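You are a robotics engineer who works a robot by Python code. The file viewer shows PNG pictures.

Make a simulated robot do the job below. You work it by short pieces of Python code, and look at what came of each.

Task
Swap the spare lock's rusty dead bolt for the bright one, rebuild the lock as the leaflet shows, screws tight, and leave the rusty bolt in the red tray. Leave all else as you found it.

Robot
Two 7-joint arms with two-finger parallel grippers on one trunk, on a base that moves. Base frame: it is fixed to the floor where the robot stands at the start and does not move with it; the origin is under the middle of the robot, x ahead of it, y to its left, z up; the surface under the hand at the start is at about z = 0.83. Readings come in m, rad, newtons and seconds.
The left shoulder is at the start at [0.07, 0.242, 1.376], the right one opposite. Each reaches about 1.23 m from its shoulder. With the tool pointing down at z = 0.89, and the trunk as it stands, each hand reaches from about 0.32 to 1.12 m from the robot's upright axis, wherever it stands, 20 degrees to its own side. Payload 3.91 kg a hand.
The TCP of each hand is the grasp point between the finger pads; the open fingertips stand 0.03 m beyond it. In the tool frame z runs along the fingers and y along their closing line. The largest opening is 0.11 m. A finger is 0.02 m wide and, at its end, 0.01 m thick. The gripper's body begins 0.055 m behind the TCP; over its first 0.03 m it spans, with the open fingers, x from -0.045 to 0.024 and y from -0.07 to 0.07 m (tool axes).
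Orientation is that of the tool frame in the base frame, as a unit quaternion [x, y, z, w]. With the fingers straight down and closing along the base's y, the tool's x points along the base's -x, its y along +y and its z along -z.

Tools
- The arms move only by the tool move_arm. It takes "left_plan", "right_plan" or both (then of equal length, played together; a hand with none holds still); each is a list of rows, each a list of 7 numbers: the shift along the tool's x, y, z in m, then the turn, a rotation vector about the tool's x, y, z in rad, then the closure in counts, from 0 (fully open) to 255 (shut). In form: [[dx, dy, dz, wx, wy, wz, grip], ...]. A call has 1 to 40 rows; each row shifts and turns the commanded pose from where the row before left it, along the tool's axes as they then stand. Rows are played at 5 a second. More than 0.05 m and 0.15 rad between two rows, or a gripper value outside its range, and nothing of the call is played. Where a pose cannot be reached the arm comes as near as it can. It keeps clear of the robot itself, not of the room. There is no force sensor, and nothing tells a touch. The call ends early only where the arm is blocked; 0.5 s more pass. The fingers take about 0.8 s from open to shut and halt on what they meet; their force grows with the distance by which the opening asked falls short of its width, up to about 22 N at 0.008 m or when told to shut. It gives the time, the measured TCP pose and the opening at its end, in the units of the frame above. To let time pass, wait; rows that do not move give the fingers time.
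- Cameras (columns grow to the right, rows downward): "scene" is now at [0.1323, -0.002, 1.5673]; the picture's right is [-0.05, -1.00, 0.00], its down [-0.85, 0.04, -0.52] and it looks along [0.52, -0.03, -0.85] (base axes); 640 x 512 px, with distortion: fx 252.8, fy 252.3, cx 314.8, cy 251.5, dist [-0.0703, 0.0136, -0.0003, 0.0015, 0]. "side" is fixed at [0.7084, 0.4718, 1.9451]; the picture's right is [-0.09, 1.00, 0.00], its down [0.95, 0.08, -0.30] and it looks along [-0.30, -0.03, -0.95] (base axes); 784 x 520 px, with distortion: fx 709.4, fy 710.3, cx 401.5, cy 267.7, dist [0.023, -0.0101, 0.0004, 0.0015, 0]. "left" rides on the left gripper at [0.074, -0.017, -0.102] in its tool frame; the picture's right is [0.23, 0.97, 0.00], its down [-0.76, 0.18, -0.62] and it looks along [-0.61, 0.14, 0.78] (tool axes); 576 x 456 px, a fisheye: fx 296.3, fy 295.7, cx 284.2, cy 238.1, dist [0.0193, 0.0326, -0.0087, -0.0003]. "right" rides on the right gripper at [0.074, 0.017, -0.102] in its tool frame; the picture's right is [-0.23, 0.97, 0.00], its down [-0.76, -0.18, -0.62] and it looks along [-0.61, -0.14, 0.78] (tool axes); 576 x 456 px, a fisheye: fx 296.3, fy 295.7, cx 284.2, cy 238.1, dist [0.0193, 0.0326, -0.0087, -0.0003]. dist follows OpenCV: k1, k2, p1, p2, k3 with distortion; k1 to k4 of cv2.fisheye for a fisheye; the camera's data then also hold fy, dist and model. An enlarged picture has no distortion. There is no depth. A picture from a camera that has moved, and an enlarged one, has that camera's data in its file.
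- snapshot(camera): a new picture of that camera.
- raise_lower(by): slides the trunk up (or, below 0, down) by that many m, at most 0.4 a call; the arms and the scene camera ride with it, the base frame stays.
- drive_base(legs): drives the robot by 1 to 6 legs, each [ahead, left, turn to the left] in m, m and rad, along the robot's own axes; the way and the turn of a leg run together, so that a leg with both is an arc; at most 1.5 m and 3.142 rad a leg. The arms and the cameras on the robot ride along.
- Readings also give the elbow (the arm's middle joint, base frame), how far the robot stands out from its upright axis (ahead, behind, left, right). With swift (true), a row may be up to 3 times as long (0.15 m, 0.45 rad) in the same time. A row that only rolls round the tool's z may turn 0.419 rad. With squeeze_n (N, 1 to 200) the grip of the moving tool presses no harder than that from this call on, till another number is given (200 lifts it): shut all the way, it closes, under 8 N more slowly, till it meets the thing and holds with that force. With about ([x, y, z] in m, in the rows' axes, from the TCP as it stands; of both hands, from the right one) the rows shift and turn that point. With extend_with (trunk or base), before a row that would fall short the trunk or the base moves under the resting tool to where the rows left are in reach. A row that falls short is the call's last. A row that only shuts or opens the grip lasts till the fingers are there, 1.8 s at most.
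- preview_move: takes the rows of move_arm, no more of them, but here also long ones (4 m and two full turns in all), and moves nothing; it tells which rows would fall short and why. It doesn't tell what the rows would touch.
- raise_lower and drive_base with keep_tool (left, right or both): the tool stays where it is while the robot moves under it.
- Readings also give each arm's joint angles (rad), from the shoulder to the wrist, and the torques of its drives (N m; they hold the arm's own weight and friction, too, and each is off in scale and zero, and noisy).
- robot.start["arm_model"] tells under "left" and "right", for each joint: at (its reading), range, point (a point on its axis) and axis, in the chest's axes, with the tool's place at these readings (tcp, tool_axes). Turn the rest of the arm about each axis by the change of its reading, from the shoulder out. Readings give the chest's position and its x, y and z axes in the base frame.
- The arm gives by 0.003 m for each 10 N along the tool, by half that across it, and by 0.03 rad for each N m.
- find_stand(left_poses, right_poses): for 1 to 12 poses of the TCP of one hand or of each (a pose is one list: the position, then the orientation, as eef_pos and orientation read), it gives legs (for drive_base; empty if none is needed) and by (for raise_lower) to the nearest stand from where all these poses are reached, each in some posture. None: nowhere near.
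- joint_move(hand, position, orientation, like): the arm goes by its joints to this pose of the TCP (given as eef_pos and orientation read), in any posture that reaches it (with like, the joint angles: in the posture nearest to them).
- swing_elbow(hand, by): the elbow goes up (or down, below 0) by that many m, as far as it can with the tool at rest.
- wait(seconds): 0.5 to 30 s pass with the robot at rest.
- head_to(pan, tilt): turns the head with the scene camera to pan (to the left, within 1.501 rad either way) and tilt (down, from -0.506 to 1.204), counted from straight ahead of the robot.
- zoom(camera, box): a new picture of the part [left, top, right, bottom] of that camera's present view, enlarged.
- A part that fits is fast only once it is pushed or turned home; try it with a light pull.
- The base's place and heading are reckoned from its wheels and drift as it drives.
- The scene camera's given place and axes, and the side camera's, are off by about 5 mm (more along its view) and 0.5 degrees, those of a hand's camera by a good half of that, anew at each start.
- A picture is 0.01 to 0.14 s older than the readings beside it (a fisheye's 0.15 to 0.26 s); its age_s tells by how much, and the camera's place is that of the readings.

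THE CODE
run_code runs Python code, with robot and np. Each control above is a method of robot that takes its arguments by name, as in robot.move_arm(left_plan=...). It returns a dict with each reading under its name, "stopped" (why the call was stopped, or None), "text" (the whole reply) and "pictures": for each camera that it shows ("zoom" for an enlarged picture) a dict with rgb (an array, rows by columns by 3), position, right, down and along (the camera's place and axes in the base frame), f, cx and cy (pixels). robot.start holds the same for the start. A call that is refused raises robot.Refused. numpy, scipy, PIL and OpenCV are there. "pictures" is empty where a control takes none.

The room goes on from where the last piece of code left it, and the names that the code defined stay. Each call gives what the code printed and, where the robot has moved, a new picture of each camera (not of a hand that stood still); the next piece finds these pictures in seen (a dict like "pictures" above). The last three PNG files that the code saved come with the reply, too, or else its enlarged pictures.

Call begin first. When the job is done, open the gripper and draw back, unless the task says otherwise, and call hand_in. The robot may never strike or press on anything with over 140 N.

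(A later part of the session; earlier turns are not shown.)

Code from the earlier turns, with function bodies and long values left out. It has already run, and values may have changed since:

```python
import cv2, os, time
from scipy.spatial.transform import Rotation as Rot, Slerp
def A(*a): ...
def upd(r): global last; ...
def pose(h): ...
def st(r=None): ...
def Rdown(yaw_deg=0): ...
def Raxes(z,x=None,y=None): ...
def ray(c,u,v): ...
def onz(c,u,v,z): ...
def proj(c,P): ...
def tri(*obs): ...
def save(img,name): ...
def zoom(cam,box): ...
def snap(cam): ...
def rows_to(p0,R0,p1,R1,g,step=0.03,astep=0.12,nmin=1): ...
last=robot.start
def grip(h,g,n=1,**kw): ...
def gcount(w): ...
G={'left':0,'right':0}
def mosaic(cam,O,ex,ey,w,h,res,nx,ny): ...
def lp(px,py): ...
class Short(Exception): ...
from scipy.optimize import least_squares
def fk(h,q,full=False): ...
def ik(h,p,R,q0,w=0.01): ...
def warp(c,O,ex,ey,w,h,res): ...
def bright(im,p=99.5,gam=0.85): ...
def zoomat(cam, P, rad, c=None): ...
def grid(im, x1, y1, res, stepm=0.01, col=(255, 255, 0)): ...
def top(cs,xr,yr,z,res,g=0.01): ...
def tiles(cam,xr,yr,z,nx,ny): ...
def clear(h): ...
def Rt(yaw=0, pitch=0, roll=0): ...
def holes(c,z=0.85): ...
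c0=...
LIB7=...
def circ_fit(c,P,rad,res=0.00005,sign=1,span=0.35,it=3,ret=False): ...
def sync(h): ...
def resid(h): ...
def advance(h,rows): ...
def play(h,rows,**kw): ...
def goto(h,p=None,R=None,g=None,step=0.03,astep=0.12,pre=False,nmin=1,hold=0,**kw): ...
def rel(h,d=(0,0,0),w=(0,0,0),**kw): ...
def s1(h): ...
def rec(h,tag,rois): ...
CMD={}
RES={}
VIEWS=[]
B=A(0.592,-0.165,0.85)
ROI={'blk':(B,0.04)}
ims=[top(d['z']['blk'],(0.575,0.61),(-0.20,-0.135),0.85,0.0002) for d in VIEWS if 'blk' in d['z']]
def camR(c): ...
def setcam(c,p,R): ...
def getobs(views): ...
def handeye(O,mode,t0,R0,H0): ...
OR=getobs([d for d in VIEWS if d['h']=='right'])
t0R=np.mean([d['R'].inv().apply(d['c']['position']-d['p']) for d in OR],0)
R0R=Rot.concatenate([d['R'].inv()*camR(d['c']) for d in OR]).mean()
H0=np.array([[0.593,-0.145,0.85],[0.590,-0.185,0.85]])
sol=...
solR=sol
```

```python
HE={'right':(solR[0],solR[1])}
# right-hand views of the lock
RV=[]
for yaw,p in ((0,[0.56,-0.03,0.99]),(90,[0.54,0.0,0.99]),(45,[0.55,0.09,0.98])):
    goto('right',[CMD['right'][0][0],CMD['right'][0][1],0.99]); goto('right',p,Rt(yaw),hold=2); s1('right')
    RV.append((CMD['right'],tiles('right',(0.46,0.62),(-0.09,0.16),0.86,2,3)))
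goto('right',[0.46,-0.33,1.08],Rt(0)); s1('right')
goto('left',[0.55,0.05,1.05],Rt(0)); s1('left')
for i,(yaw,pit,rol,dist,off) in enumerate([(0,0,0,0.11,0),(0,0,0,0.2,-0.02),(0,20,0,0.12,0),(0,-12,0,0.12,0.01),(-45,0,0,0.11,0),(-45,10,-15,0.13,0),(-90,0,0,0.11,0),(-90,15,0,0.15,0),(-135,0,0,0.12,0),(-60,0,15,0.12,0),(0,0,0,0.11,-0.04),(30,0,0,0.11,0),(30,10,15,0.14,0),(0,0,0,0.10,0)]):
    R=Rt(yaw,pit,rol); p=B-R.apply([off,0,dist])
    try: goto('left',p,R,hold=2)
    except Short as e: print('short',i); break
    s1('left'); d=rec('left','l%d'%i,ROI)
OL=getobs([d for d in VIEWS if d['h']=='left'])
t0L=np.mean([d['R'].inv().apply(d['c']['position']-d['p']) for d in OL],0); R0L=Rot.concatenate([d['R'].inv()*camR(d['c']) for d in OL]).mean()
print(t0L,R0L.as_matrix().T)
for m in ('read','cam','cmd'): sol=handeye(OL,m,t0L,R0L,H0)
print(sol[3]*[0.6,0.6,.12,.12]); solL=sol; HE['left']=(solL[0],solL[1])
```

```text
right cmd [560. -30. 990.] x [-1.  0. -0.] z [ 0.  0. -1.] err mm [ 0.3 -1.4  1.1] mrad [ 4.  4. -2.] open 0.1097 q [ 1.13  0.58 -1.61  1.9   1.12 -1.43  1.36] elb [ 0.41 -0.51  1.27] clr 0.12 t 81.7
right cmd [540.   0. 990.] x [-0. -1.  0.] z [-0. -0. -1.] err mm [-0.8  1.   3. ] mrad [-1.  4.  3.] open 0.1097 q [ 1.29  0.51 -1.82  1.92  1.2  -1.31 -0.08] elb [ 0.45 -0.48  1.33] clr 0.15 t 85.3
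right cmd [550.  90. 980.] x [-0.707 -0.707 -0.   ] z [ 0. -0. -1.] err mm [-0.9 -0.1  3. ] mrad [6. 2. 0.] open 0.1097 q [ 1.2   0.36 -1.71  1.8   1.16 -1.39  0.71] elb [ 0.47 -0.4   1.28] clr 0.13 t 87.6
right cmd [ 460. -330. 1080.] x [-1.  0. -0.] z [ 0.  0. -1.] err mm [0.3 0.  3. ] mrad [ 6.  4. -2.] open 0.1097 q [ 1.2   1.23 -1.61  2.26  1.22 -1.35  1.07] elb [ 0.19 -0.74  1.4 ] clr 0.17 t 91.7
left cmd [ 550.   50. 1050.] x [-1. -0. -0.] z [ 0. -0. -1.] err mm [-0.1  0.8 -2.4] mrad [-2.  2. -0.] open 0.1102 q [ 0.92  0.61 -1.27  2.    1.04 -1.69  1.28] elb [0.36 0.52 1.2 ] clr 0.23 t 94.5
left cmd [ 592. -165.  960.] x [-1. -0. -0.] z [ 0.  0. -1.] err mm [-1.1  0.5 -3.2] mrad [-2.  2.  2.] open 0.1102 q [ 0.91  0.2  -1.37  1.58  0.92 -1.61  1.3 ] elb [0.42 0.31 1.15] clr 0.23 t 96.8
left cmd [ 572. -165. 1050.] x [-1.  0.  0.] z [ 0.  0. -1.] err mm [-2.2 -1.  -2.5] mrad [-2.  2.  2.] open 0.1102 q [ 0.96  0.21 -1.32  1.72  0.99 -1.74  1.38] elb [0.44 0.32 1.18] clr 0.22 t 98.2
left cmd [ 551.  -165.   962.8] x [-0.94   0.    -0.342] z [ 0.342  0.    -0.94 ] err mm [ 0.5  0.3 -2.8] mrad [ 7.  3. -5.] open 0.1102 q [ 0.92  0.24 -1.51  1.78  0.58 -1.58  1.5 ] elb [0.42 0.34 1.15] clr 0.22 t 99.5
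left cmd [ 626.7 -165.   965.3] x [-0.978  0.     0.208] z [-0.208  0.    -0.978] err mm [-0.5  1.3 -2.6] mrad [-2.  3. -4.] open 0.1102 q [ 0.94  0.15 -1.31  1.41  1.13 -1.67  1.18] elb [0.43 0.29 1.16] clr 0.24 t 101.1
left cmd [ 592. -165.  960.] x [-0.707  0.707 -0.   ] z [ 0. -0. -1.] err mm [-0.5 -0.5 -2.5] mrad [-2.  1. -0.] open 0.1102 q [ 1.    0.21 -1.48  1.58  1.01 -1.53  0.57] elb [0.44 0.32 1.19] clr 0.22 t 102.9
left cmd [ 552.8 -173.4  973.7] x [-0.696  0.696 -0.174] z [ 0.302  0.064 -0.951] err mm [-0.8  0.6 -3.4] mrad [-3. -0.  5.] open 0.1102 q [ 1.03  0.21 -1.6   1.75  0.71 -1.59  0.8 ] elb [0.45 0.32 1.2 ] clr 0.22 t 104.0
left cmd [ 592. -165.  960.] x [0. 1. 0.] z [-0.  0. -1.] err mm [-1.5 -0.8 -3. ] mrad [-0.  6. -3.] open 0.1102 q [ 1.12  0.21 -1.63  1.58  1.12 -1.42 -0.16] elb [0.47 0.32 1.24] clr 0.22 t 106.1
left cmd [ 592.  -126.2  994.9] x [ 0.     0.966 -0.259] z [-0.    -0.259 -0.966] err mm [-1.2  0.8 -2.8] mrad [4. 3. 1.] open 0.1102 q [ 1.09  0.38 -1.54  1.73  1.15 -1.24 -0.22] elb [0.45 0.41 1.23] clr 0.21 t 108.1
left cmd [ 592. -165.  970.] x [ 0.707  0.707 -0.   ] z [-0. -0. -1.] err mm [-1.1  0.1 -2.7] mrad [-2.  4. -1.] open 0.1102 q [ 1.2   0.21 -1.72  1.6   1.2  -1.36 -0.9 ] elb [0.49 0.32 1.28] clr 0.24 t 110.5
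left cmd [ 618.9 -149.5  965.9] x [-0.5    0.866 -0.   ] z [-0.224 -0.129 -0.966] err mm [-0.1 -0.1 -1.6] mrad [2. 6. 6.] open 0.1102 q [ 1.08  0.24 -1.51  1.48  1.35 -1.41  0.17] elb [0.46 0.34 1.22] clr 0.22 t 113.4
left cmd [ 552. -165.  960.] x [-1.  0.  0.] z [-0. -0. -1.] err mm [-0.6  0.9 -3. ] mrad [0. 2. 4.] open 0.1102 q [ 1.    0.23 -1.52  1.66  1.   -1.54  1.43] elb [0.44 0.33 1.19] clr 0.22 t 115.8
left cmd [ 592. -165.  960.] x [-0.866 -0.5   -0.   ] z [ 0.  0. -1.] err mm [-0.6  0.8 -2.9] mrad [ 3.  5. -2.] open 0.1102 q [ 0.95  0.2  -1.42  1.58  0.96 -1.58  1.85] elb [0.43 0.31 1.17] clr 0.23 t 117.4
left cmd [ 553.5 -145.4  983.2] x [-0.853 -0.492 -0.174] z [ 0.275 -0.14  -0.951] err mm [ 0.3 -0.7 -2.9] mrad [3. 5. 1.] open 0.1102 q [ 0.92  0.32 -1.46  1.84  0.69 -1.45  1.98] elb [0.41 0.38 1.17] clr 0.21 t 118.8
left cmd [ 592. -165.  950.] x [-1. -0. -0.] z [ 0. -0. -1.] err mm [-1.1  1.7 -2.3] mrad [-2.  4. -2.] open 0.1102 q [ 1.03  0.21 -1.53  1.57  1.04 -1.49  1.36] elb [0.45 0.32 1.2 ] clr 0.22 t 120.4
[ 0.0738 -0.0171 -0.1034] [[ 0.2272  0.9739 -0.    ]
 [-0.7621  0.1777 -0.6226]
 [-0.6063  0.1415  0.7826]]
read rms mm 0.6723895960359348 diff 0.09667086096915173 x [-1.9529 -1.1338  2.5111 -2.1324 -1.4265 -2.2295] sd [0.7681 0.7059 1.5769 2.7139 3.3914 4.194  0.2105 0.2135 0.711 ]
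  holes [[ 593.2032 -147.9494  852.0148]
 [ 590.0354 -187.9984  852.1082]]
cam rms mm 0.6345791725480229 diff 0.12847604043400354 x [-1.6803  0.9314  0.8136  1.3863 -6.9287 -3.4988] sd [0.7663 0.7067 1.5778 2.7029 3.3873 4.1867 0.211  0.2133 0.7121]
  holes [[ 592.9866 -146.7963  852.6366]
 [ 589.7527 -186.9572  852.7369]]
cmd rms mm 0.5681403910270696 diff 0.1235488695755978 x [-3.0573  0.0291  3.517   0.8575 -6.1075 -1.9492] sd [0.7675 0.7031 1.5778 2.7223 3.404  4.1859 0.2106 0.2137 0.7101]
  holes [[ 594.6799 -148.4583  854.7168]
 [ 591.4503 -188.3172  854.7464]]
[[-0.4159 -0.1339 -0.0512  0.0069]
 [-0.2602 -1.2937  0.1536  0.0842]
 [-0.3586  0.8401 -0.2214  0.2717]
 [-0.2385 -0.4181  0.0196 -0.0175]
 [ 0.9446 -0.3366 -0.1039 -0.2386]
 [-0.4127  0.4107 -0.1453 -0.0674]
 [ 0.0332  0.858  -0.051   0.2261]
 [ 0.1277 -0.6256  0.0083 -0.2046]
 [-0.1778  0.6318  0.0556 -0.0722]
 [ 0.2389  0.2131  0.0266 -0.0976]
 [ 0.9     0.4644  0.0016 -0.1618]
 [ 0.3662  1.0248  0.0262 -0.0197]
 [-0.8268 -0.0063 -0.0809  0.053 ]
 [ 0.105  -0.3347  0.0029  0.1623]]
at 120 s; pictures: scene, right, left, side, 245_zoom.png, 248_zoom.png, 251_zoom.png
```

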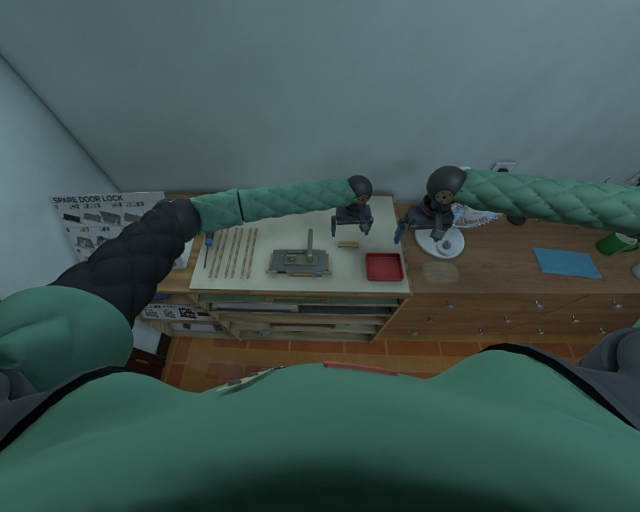

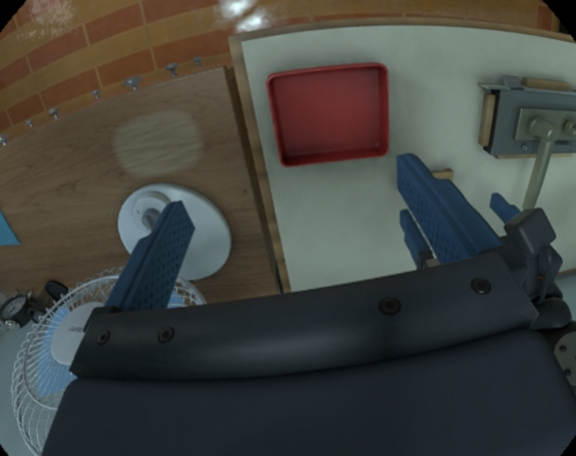

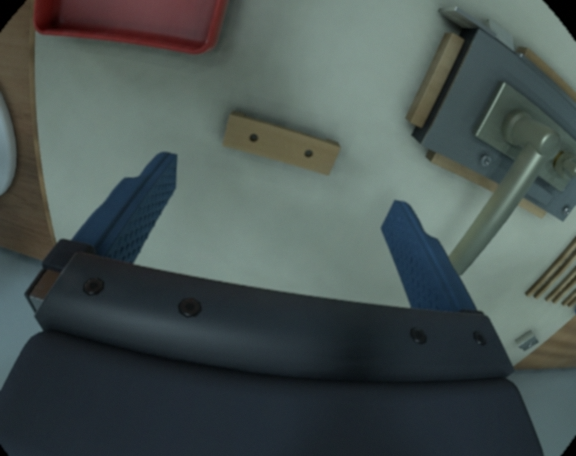

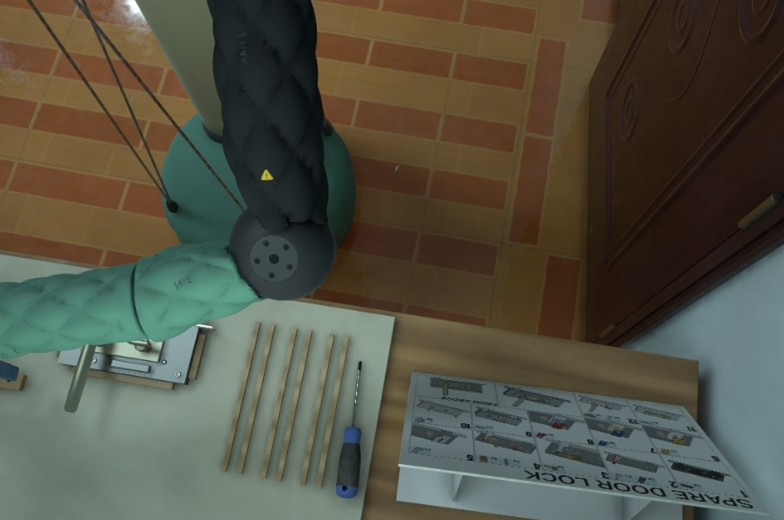

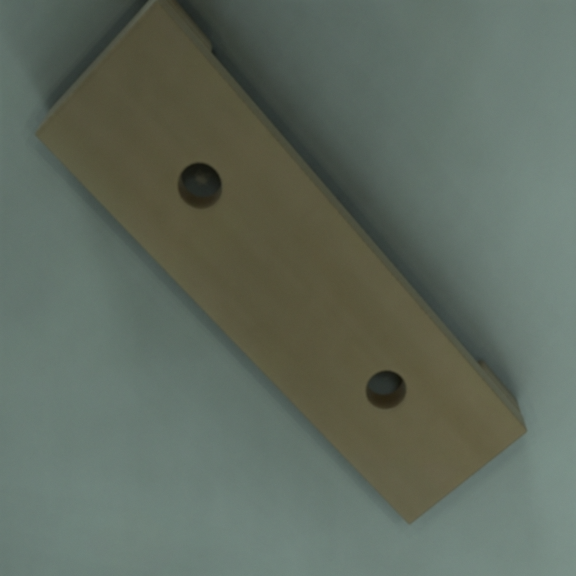

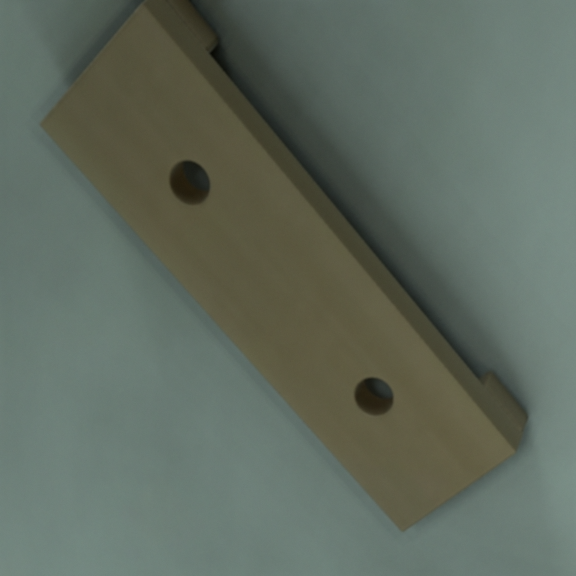

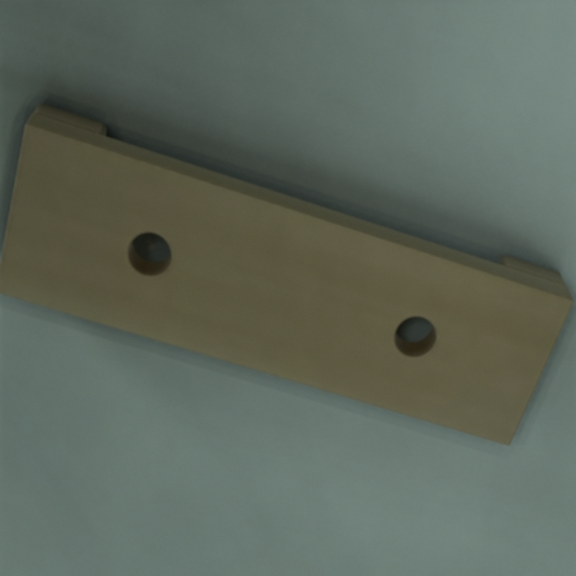

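```python
LIB8=r'''
def camR(c):
    return Rot.from_matrix(np.c_[c['right'],c['down'],c['along']])
def setcam(c,p,R):
    d=dict(c); M=R.as_matrix(); d['position']=np.array(p); d['right']=M[:,0]; d['down']=M[:,1]; d['along']=M[:,2]; return d
def anchor(h,n=15):
    e=np.mean(RES[h][-n:],0); p,R=CMD[h]
    CMD[h]=(p+e[:3],Rot.from_rotvec(e[3:])*R); RES[h]=[x-e for x in RES[h]]; print('anchor',h,(e*1000).round(1))
def est(h):
    # best guess of the true tool pose: commanded pose blended with the reading
    p,R=CMD[h]; e=resid(h)
    return p+0.25*e[:3],Rot.from_rotvec(0.3*e[3:])*R
def fix(c,h,pr=None):
    p,R=pr or est(h); t,Rc=HE[h]
    return setcam(c,p+R.apply(t),R*Rc)
def intool(c,h):
    return setcam(c,*HE[h])
def hsnap(h): return fix(snap(h),h)
def hzoom(h,P,rad): return fix(zoomat(h,P,rad,hsnap(h)),h)
def htiles(h,xr,yr,z,nx,ny): return [fix(c,h) for c in tiles(h,xr,yr,z,nx,ny)]
def draw(c,pts,col=(255,0,0),im=None,r=5):
    im=np.ascontiguousarray(bright(c['rgb']) if im is None else im)
    for u,v in np.atleast_2d(proj(c,pts)):
        if abs(u)<1e4 and abs(v)<1e4:
            cv2.line(im,(int(round(u))-r,int(round(v))),(int(round(u))+r,int(round(v))),col,1); cv2.line(im,(int(round(u)),int(round(v))-r),(int(round(u)),int(round(v))+r),col,1)
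    return im
def hcat(ims):
    H=max(i.shape[0] for i in ims)
    return np.hstack([np.pad(i,((0,H-i.shape[0]),(0,0),(0,0))) for i in ims])
def vcat(ims):
    W=max(i.shape[1] for i in ims)
    return np.vstack([np.pad(i,((0,0),(0,W-i.shape[1]),(0,0))) for i in ims])
'''
open('lib8.py','w').write(LIB8); exec(LIB8)
goto('left',[0.62,0.10,1.02],Rt(0))
anchor('left'); anchor('right')
FI={}
for h in ('left','right'):
    ims=[]
    for g in (0,200):
        grip(h,g,n=2); w=last[h+'_opening']; c=intool(snap(h),h)
        for s in ((-1,1) if g==0 else (0,)):
            P=A(0,s*w/2,0.02); z=intool(zoomat(h,P,0.028,c),h); FI[h,g,s]=(z,w)
            ims.append(draw(z,[[x,ss*w/2,zz] for x in (-.01,.01) for ss in (-1,1) for zz in (0,0.03)]))
    save(hcat(ims),h+'.png')
    grip(h,0)
```

```text
anchor left [-0.8  0.3 -2.7 -0.   3.3  0.1]
anchor right [-0.5  0.1  2.1  1.4  2.6  0.5]
opening 0.1102
opening 0.0241
opening 0.1099
opening 0.1097
opening 0.024
opening 0.1098
at 129 s; pictures: scene, left, side, left.png, right.png
```

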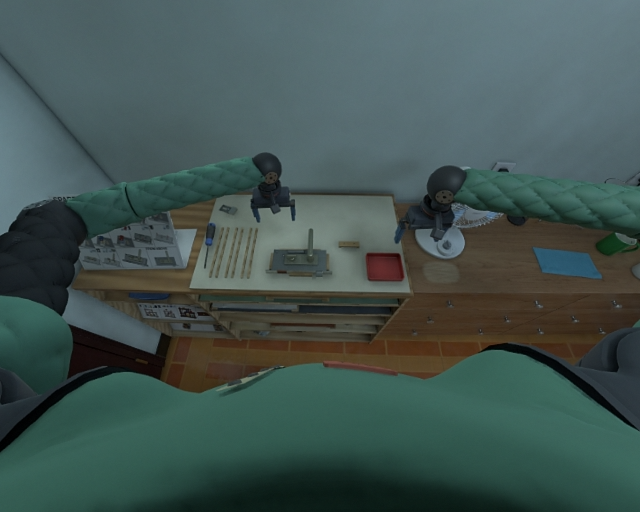

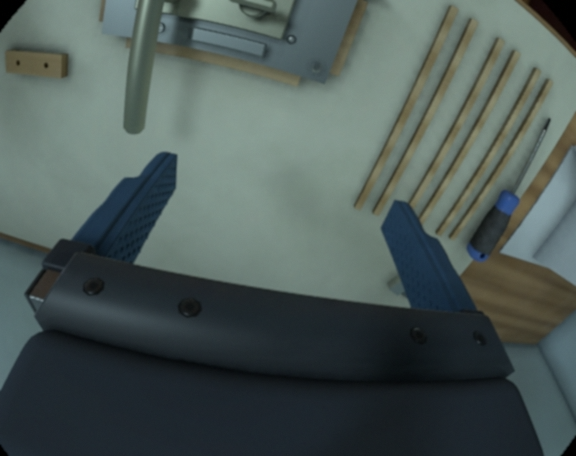

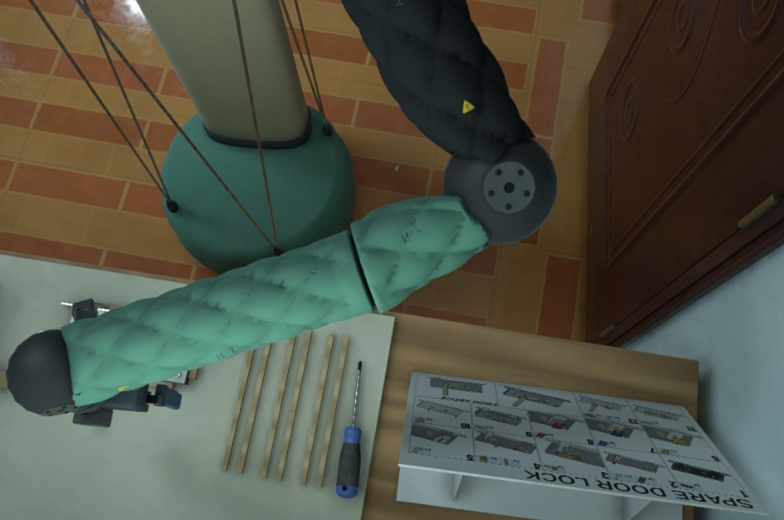

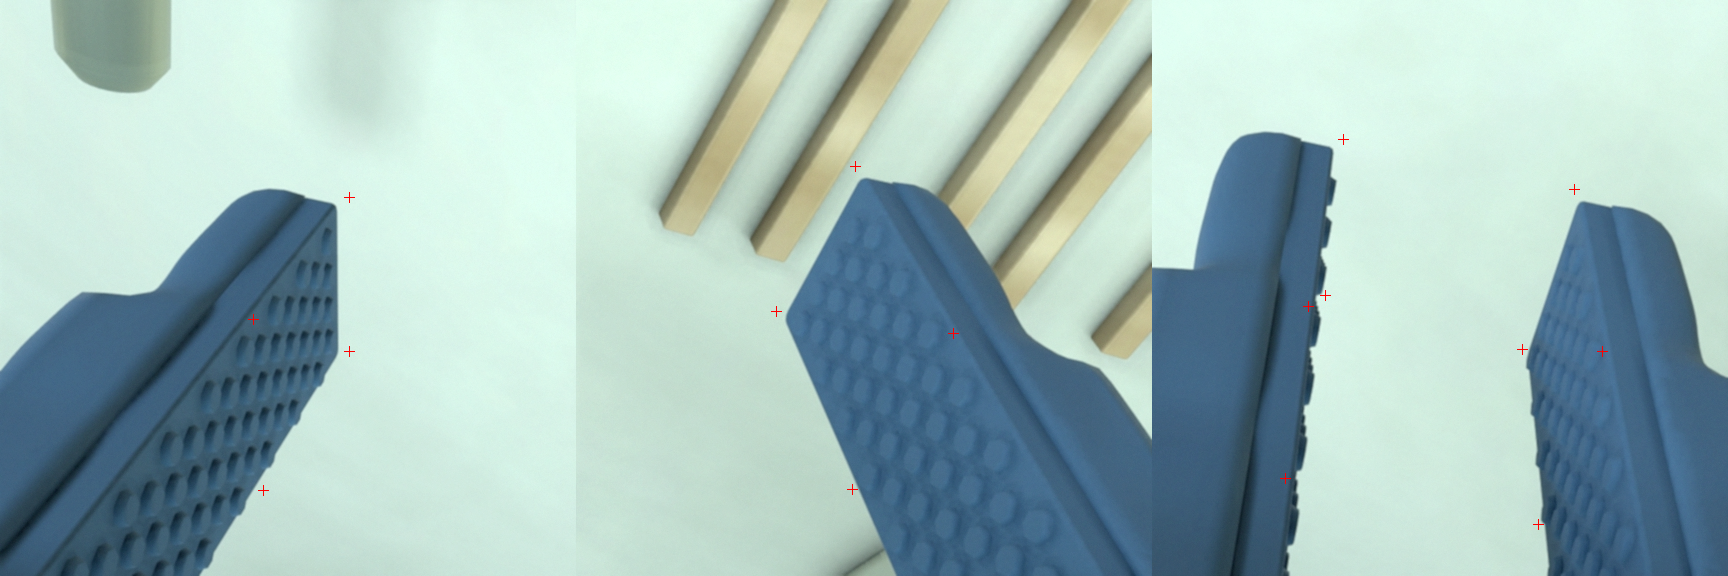

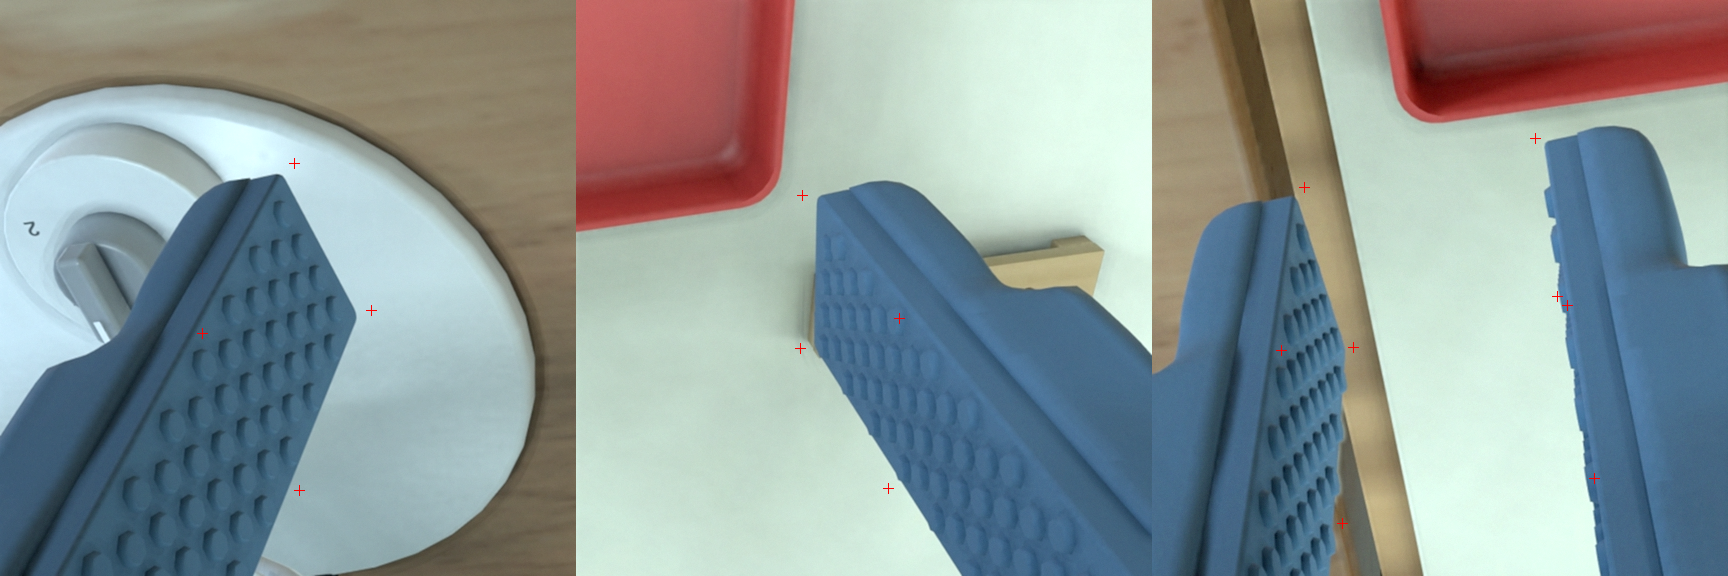

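```python
LV=[]
for yaw,pit,p in ((0,0,[0.55,0.03,0.985]),(-90,0,[0.54,0.03,0.985]),(0,35,[0.455,0.03,0.955])):
    goto('left',p,Rt(yaw,pit),hold=2); s1('left')
    LV.append(htiles('left',(0.46,0.66),(-0.09,0.16),0.86,2,3))
for i,n in enumerate('abc'): save(top(LV[i],(0.46,0.67),(-0.09,0.16),0.855,0.0002),n+'.png')
```

```text
left cmd [550.  30. 985.] x [-1.  0.  0.] z [-0. -0. -1.] err mm [-1.1  0.8 -0.2] mrad [ 4. -4.  0.] open 0.1099 q [ 1.04  0.58 -1.52  1.92  1.06 -1.49  1.35] elb [0.4  0.51 1.24] clr 0.22 t 130.9
left cmd [540.  30. 985.] x [-0.  1. -0.] z [ 0. -0. -1.] err mm [ 0.3 -0.1  0.8] mrad [-3. -0. -1.] open 0.1099 q [ 1.21  0.58 -1.73  1.94  1.14 -1.35 -0.14] elb [0.43 0.51 1.3 ] clr 0.23 t 134.1
left cmd [455.  30. 955.] x [-0.819 -0.    -0.574] z [ 0.574  0.    -0.819] err mm [ 0.8  1.6 -0.5] mrad [ 0. -7. -0.] open 0.1099 q [ 0.72  0.63 -1.53  2.19  0.13 -1.56  1.54] elb [0.29 0.53 1.13] clr 0.28 t 137.4
at 137 s; pictures: scene, left, side, a.png, b.png, c.png
```

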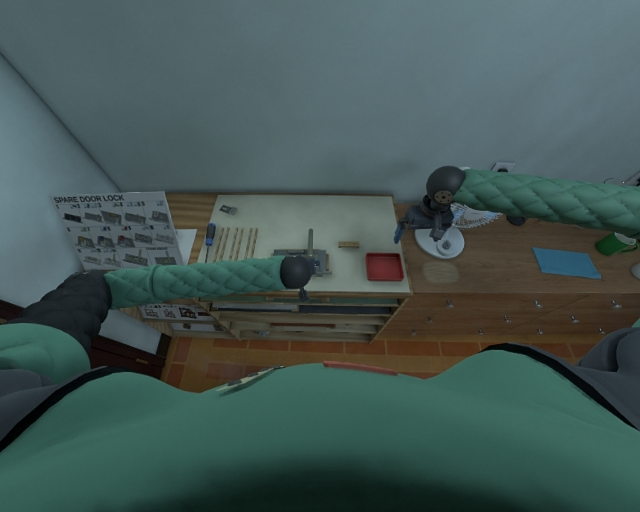

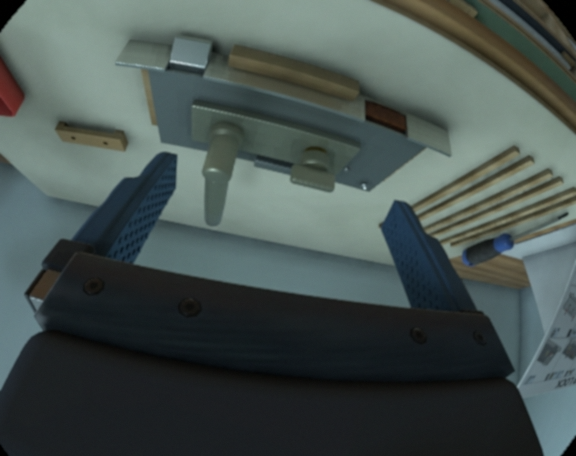

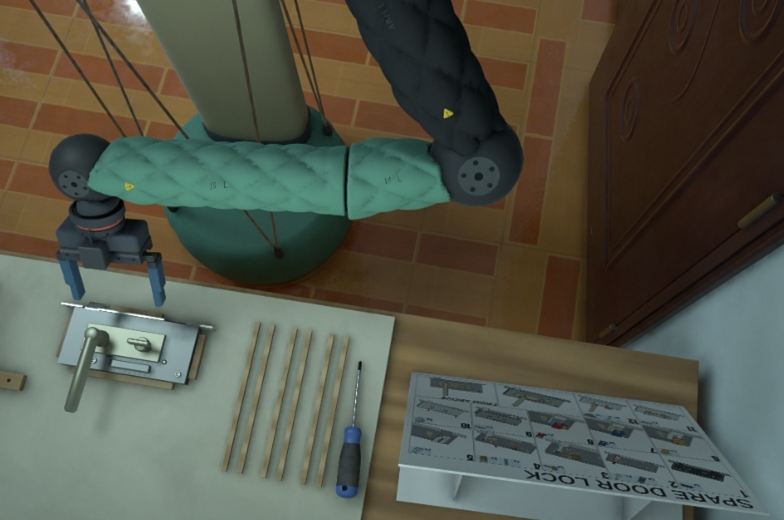

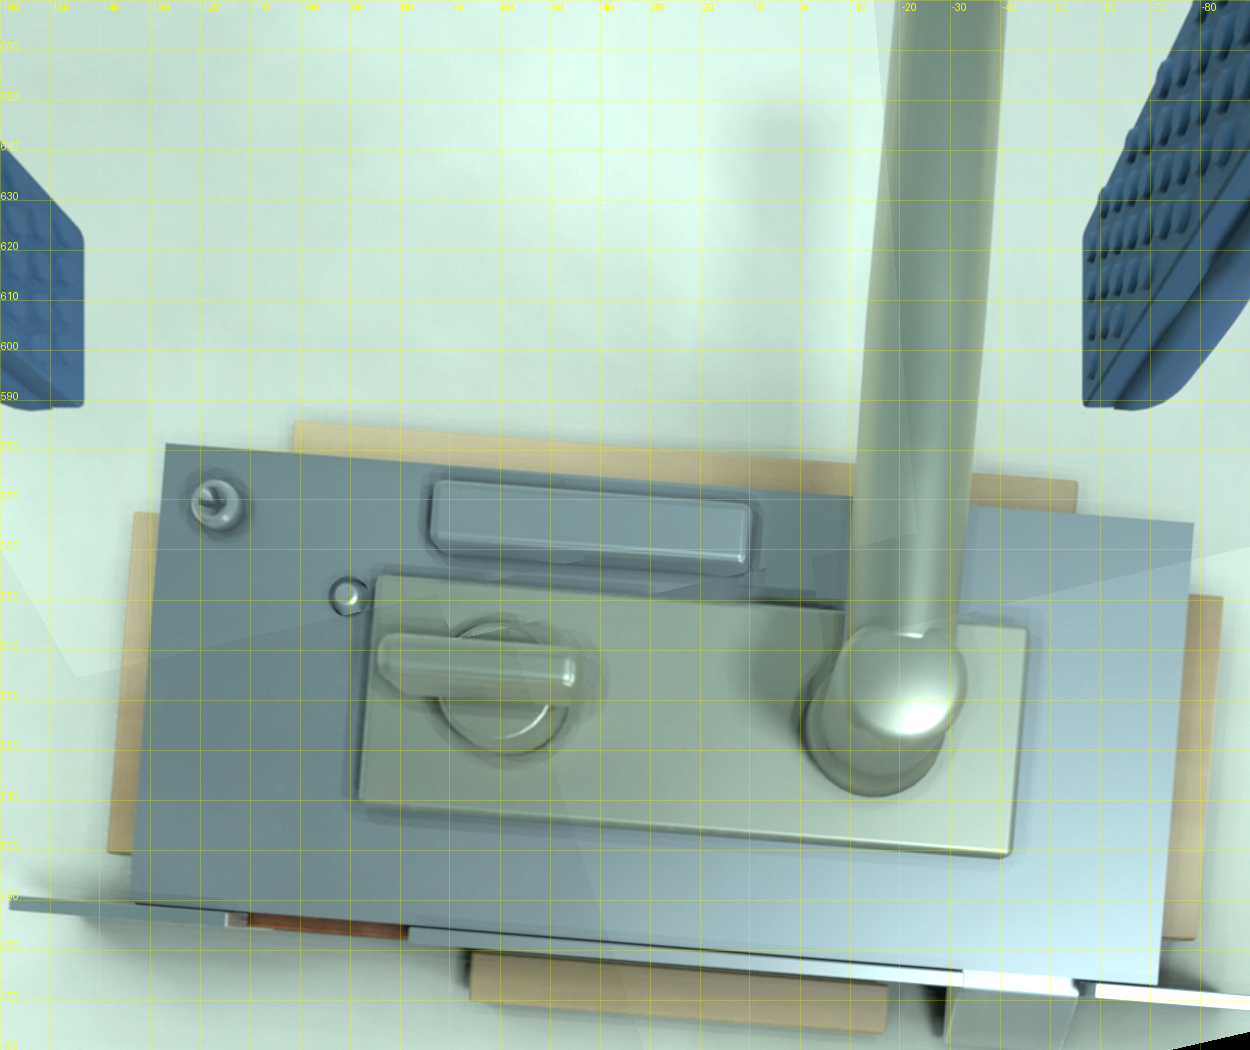

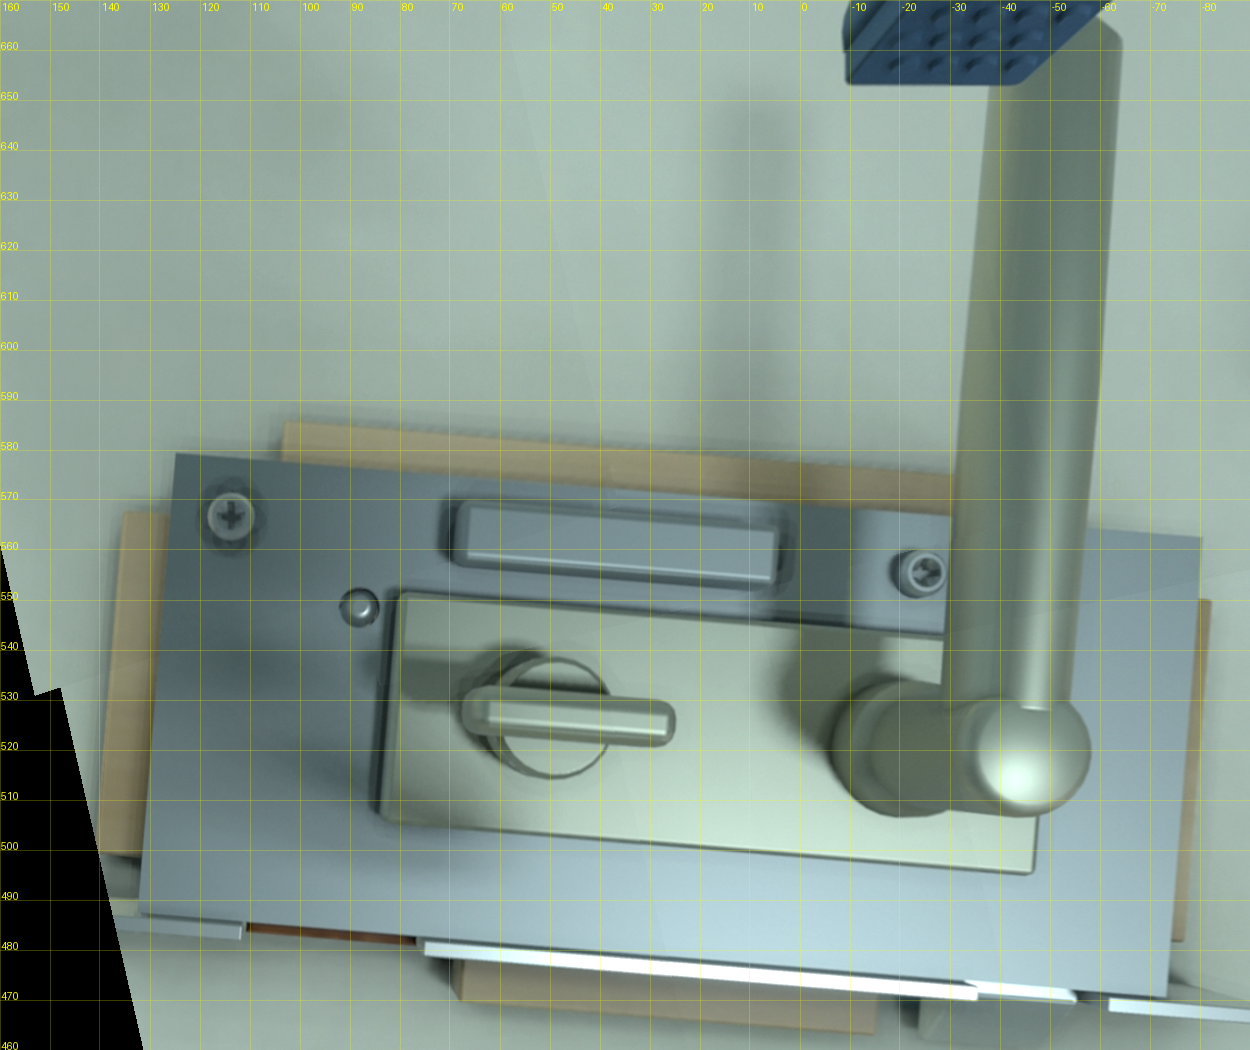

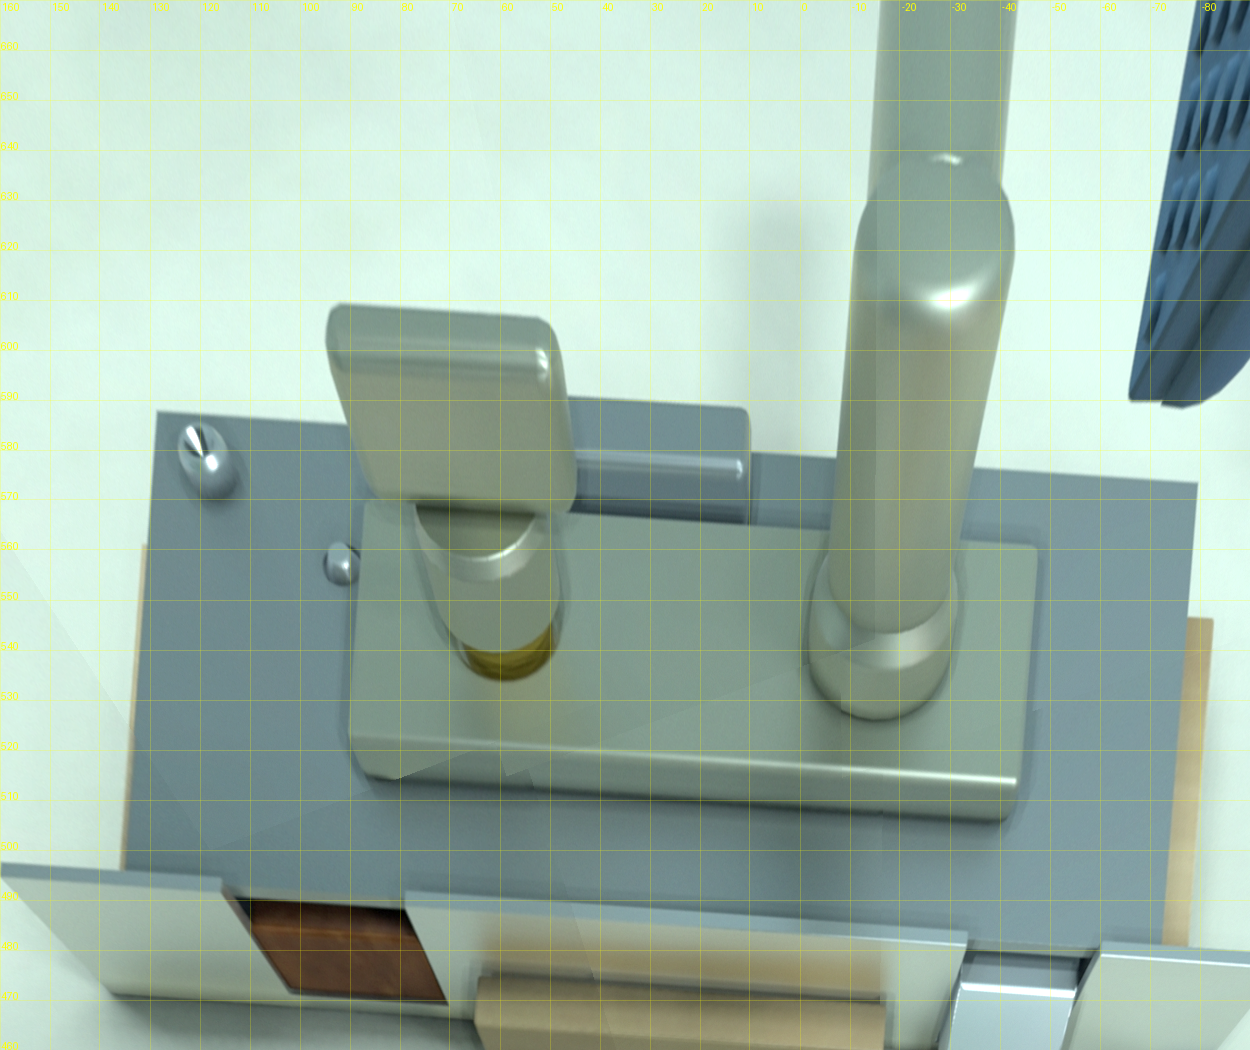

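```python
def trirays(rays):
    M=np.zeros((3,3)); b=np.zeros(3); rs=[]
    for o,P in rays:
        d=(P-o)/np.linalg.norm(P-o); Pm=np.eye(3)-np.outer(d,d); M+=Pm; b+=Pm@o; rs.append((o,Pm))
    X=np.linalg.solve(M,b)
    return X, np.array([np.linalg.norm(Pm@(X-o)) for o,Pm in rs])
def T3(name,*px):
    rays=[(LV[i][0]['position'],A(0.67-p[1]*0.0002,0.16-p[0]*0.0002,0.855)) for i,p in enumerate(px) if p]
    X,e=trirays(rays); print(name,(X*1000).round(1),(e*1000).round(1)); return X
cBL=T3('cover back-left',(166,443),(176,453),(157,410))
cBR=T3('cover back-right',(1194,523),(1202,537),(1198,483))
T3('cover front-left',(133,903),(138,912),None)
T3('cover front-right',(1158,984),(1166,997),None)
T3('pin hole',(348,596),(359,608),(342,565))
T3('screwL top',(212,500),(231,515),(199,441))
T3('plate front right top',(1008,853),(1033,873),(1015,780))
T3('plate back right top',(1027,628),None,(1037,545))
T3('plate back left top',(377,576),(399,592),(365,500))
T3('rib back right top',(749,506),(777,530),(749,408))
T3('turn top centre',(476,658),(578,717),(439,328))
T3('ball',(904,680),(1030,755),(935,240))
T3('face top, bolt notch right',(409,940),(425,954),(406,905))
T3('face bottom left',None,None,None) if 0 else None
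T3('wood back-left top',(293,421),(283,421),None)
T3('wood right back top',(1224,597),(1212,600),(1214,618))
T3('wood front left',(470,1000),(460,1001),None)
```

```text
cover back-left [578.5 124.1 860.5] [0.5 0.4 0.1]
cover back-right [562.  -75.4 862. ] [0.9 0.7 0.3]
cover front-left [488.7 131.6 859.1] [0.6 0.6]
cover front-right [472.7 -68.9 861.3] [0.8 0.8]
pin hole [548.3  88.4 860.8] [0.6 0.6 0.1]
screwL top [565.7 113.2 864.5] [0.5 0.5 0.2]
plate front right top [497.6 -38.  868.5] [0.7 0.6 0.4]
plate back right top [540.7 -42.  867.9] [0.1 0.1]
plate back left top [550.5  81.  866.9] [0.4 0.5 0.2]
rib back right top [562.1  10.6 870. ] [0.8 0.8 0.1]
turn top centre [526.6  54.9 896.9] [1.  0.7 0.4]
ball [520.7 -13.  906.1] [1.  0.9 0.7]
face top, bolt notch right [481.3  75.8 862.5] [0.7 0.6 0.4]
wood back-left top [587.4 103.3 850.6] [0.4 0.4]
wood right back top [550.9 -85.3 852. ] [0.9 0.7 0.4]
wood front left [469.4  67.2 851. ] [0.5 0.5]
at 137 s; pictures: none, as the robot has not moved
```

```python
LIB9=r'''
def trirays(rays):
    M=np.zeros((3,3)); b=np.zeros(3); rs=[]
    for o,P in rays:
        d=(P-o)/np.linalg.norm(P-o); Pm=np.eye(3)-np.outer(d,d); M+=Pm; b+=Pm@o; rs.append((o,Pm))
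    X=np.linalg.solve(M,b)
    return X, np.array([np.linalg.norm(Pm@(X-o)) for o,Pm in rs])
LY=-4.6; LO=A(0.5255,0.0279,0); RL=Rot.from_euler('z',LY,degrees=True); EA=RL.apply([1,0,0]); EB=RL.apply([0,1,0]); EZ=A(0,0,1)
def L(a,b,z): return LO+(EA*a+EB*b+EZ*z)/1000   # lock mm -> base m
def toL(P): return RL.inv().apply(np.array(P)-LO)*1000
class Top:
    # flat view in the lock frame (mm): up=+a, left=+b
    def __init__(s,cs,ar,br,z,res=0.1,g=10):
        if isinstance(cs,dict): cs=[cs]
        s.cs=cs; s.ar=ar; s.br=br; s.z=z; s.res=res; out=None
        for c in cs:
            im,m=warp(c,L(ar[1],br[1],z),-EB,-EA,(br[1]-br[0])/1000,(ar[1]-ar[0])/1000,res/1000)
            if out is None: out=np.zeros_like(im)
            out[m]=im[m]
        s.raw=out; out=bright(out)
        s.im=grid(out,ar[1]/1000,br[1]/1000,res/1000,g/1000) if g else out
    def P(s,u,v): return L(s.ar[1]-v*s.res,s.br[1]-u*s.res,s.z)
    def ray(s,u,v): return (s.cs[0]['position'],s.P(u,v))
    def at(s,u,v,z):
        o,P=s.ray(u,v); return toL(o+(P-o)*(z/1000-o[2])/(P[2]-o[2]))
    def px(s,P):
        o=s.cs[0]['position']; Q=toL(o+(P-o)*(s.z/1000-o[2])/(P[2]-o[2]))
        return (s.br[1]-Q[1])/s.res,(s.ar[1]-Q[0])/s.res
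    def mark(s,pts,col=(255,0,0),r=6):
        s.im=np.ascontiguousarray(s.im)
        for P in pts:
            u,v=[int(round(x)) for x in s.px(np.array(P))]
            cv2.line(s.im,(u-r,v),(u+r,v),col,1); cv2.line(s.im,(u,v-r),(u,v+r),col,1)
        return s
def TT(name,*obs):
    X,e=trirays([t.ray(u,v) for t,u,v in obs]); print(name,'lock',toL(X).round(1),'base',(X*1000).round(1),'res',(e*1000).round(1)); return X
def ltiles(h,ar,br,z,nx,ny):
    c=hsnap(h); hh,ww=c['rgb'].shape[:2]; out=[]
    for i in range(nx):
        for j in range(ny):
            cs=[L(ar[0]+(ar[1]-ar[0])*(i+a)/nx,br[0]+(br[1]-br[0])*(j+b)/ny,z) for a in (0,.5,1) for b in (0,.5,1)]
            uv=proj(c,cs); lo=np.clip(uv.min(0)-4,0,[ww-12,hh-12]); hi=np.clip(uv.max(0)+4,12,[ww,hh])
            out.append(fix(zoom(h,[*lo,*hi]),h))
    return out
def look(h,ar,br,z,res=0.1,nx=1,ny=1,g=10): return Top(ltiles(h,ar,br,z,nx,ny),ar,br,z,res,g)
def RtL(yaw=0,pitch=0,roll=0): return Rt(yaw+LY,pitch,roll)
'''
open('lib9.py','w').write(LIB9); exec(LIB9)
goto('left',L(60,150,1040),RtL(0))
goto('left',L(150,270,1030),RtL(0),hold=2); s1('left')
Ta=look('left',(-60,300),(150,420),840,0.3,3,3)
goto('left',L(120,270,1030),RtL(-90),hold=2); s1('left')
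Tb=look('left',(-60,300),(150,420),840,0.3,3,3)
save(hcat([Ta.im,Tb.im]),'a.png')
Tc=look('right',(-130,40),(-380,-200),850,0.3,2,2)
goto('right',L(0,-280,1030),RtL(60),hold=2); s1('right')
Td=look('right',(-130,40),(-380,-200),850,0.3,2,2)
save(hcat([Tc.im,Td.im]),'b.png')
```

```text
left cmd [ 696.7  285.  1030. ] x [-0.997  0.08   0.   ] z [-0.  0. -1.] err mm [0.2 0.5 1.7] mrad [ 4. -4.  2.] open 0.1099 q [ 1.01  0.85 -1.26  1.7   1.18 -1.49  0.74] elb [0.32 0.62 1.28] clr 0.13 t 142.8
left cmd [ 666.8  287.4 1030. ] x [0.08  0.997 0.   ] z [-0.  0. -1.] err mm [-0.2  0.9 -1.3] mrad [ 1. -1. -0.] open 0.1099 q [ 1.1   0.9  -1.41  1.78  1.23 -1.41 -0.77] elb [0.32 0.64 1.31] clr 0.13 t 146.1
right cmd [ 503.  -251.2 1030. ] x [-0.568 -0.823  0.   ] z [-0.  0. -1.] err mm [ 0.4 -0.3  0.1] mrad [2. 1. 1.] open 0.1098 q [ 1.22  1.02 -1.7   2.15  1.17 -1.31  0.22] elb [ 0.28 -0.68  1.37] clr 0.15 t 149.2
at 149 s; pictures: scene, right, left, side, a.png, b.png
```

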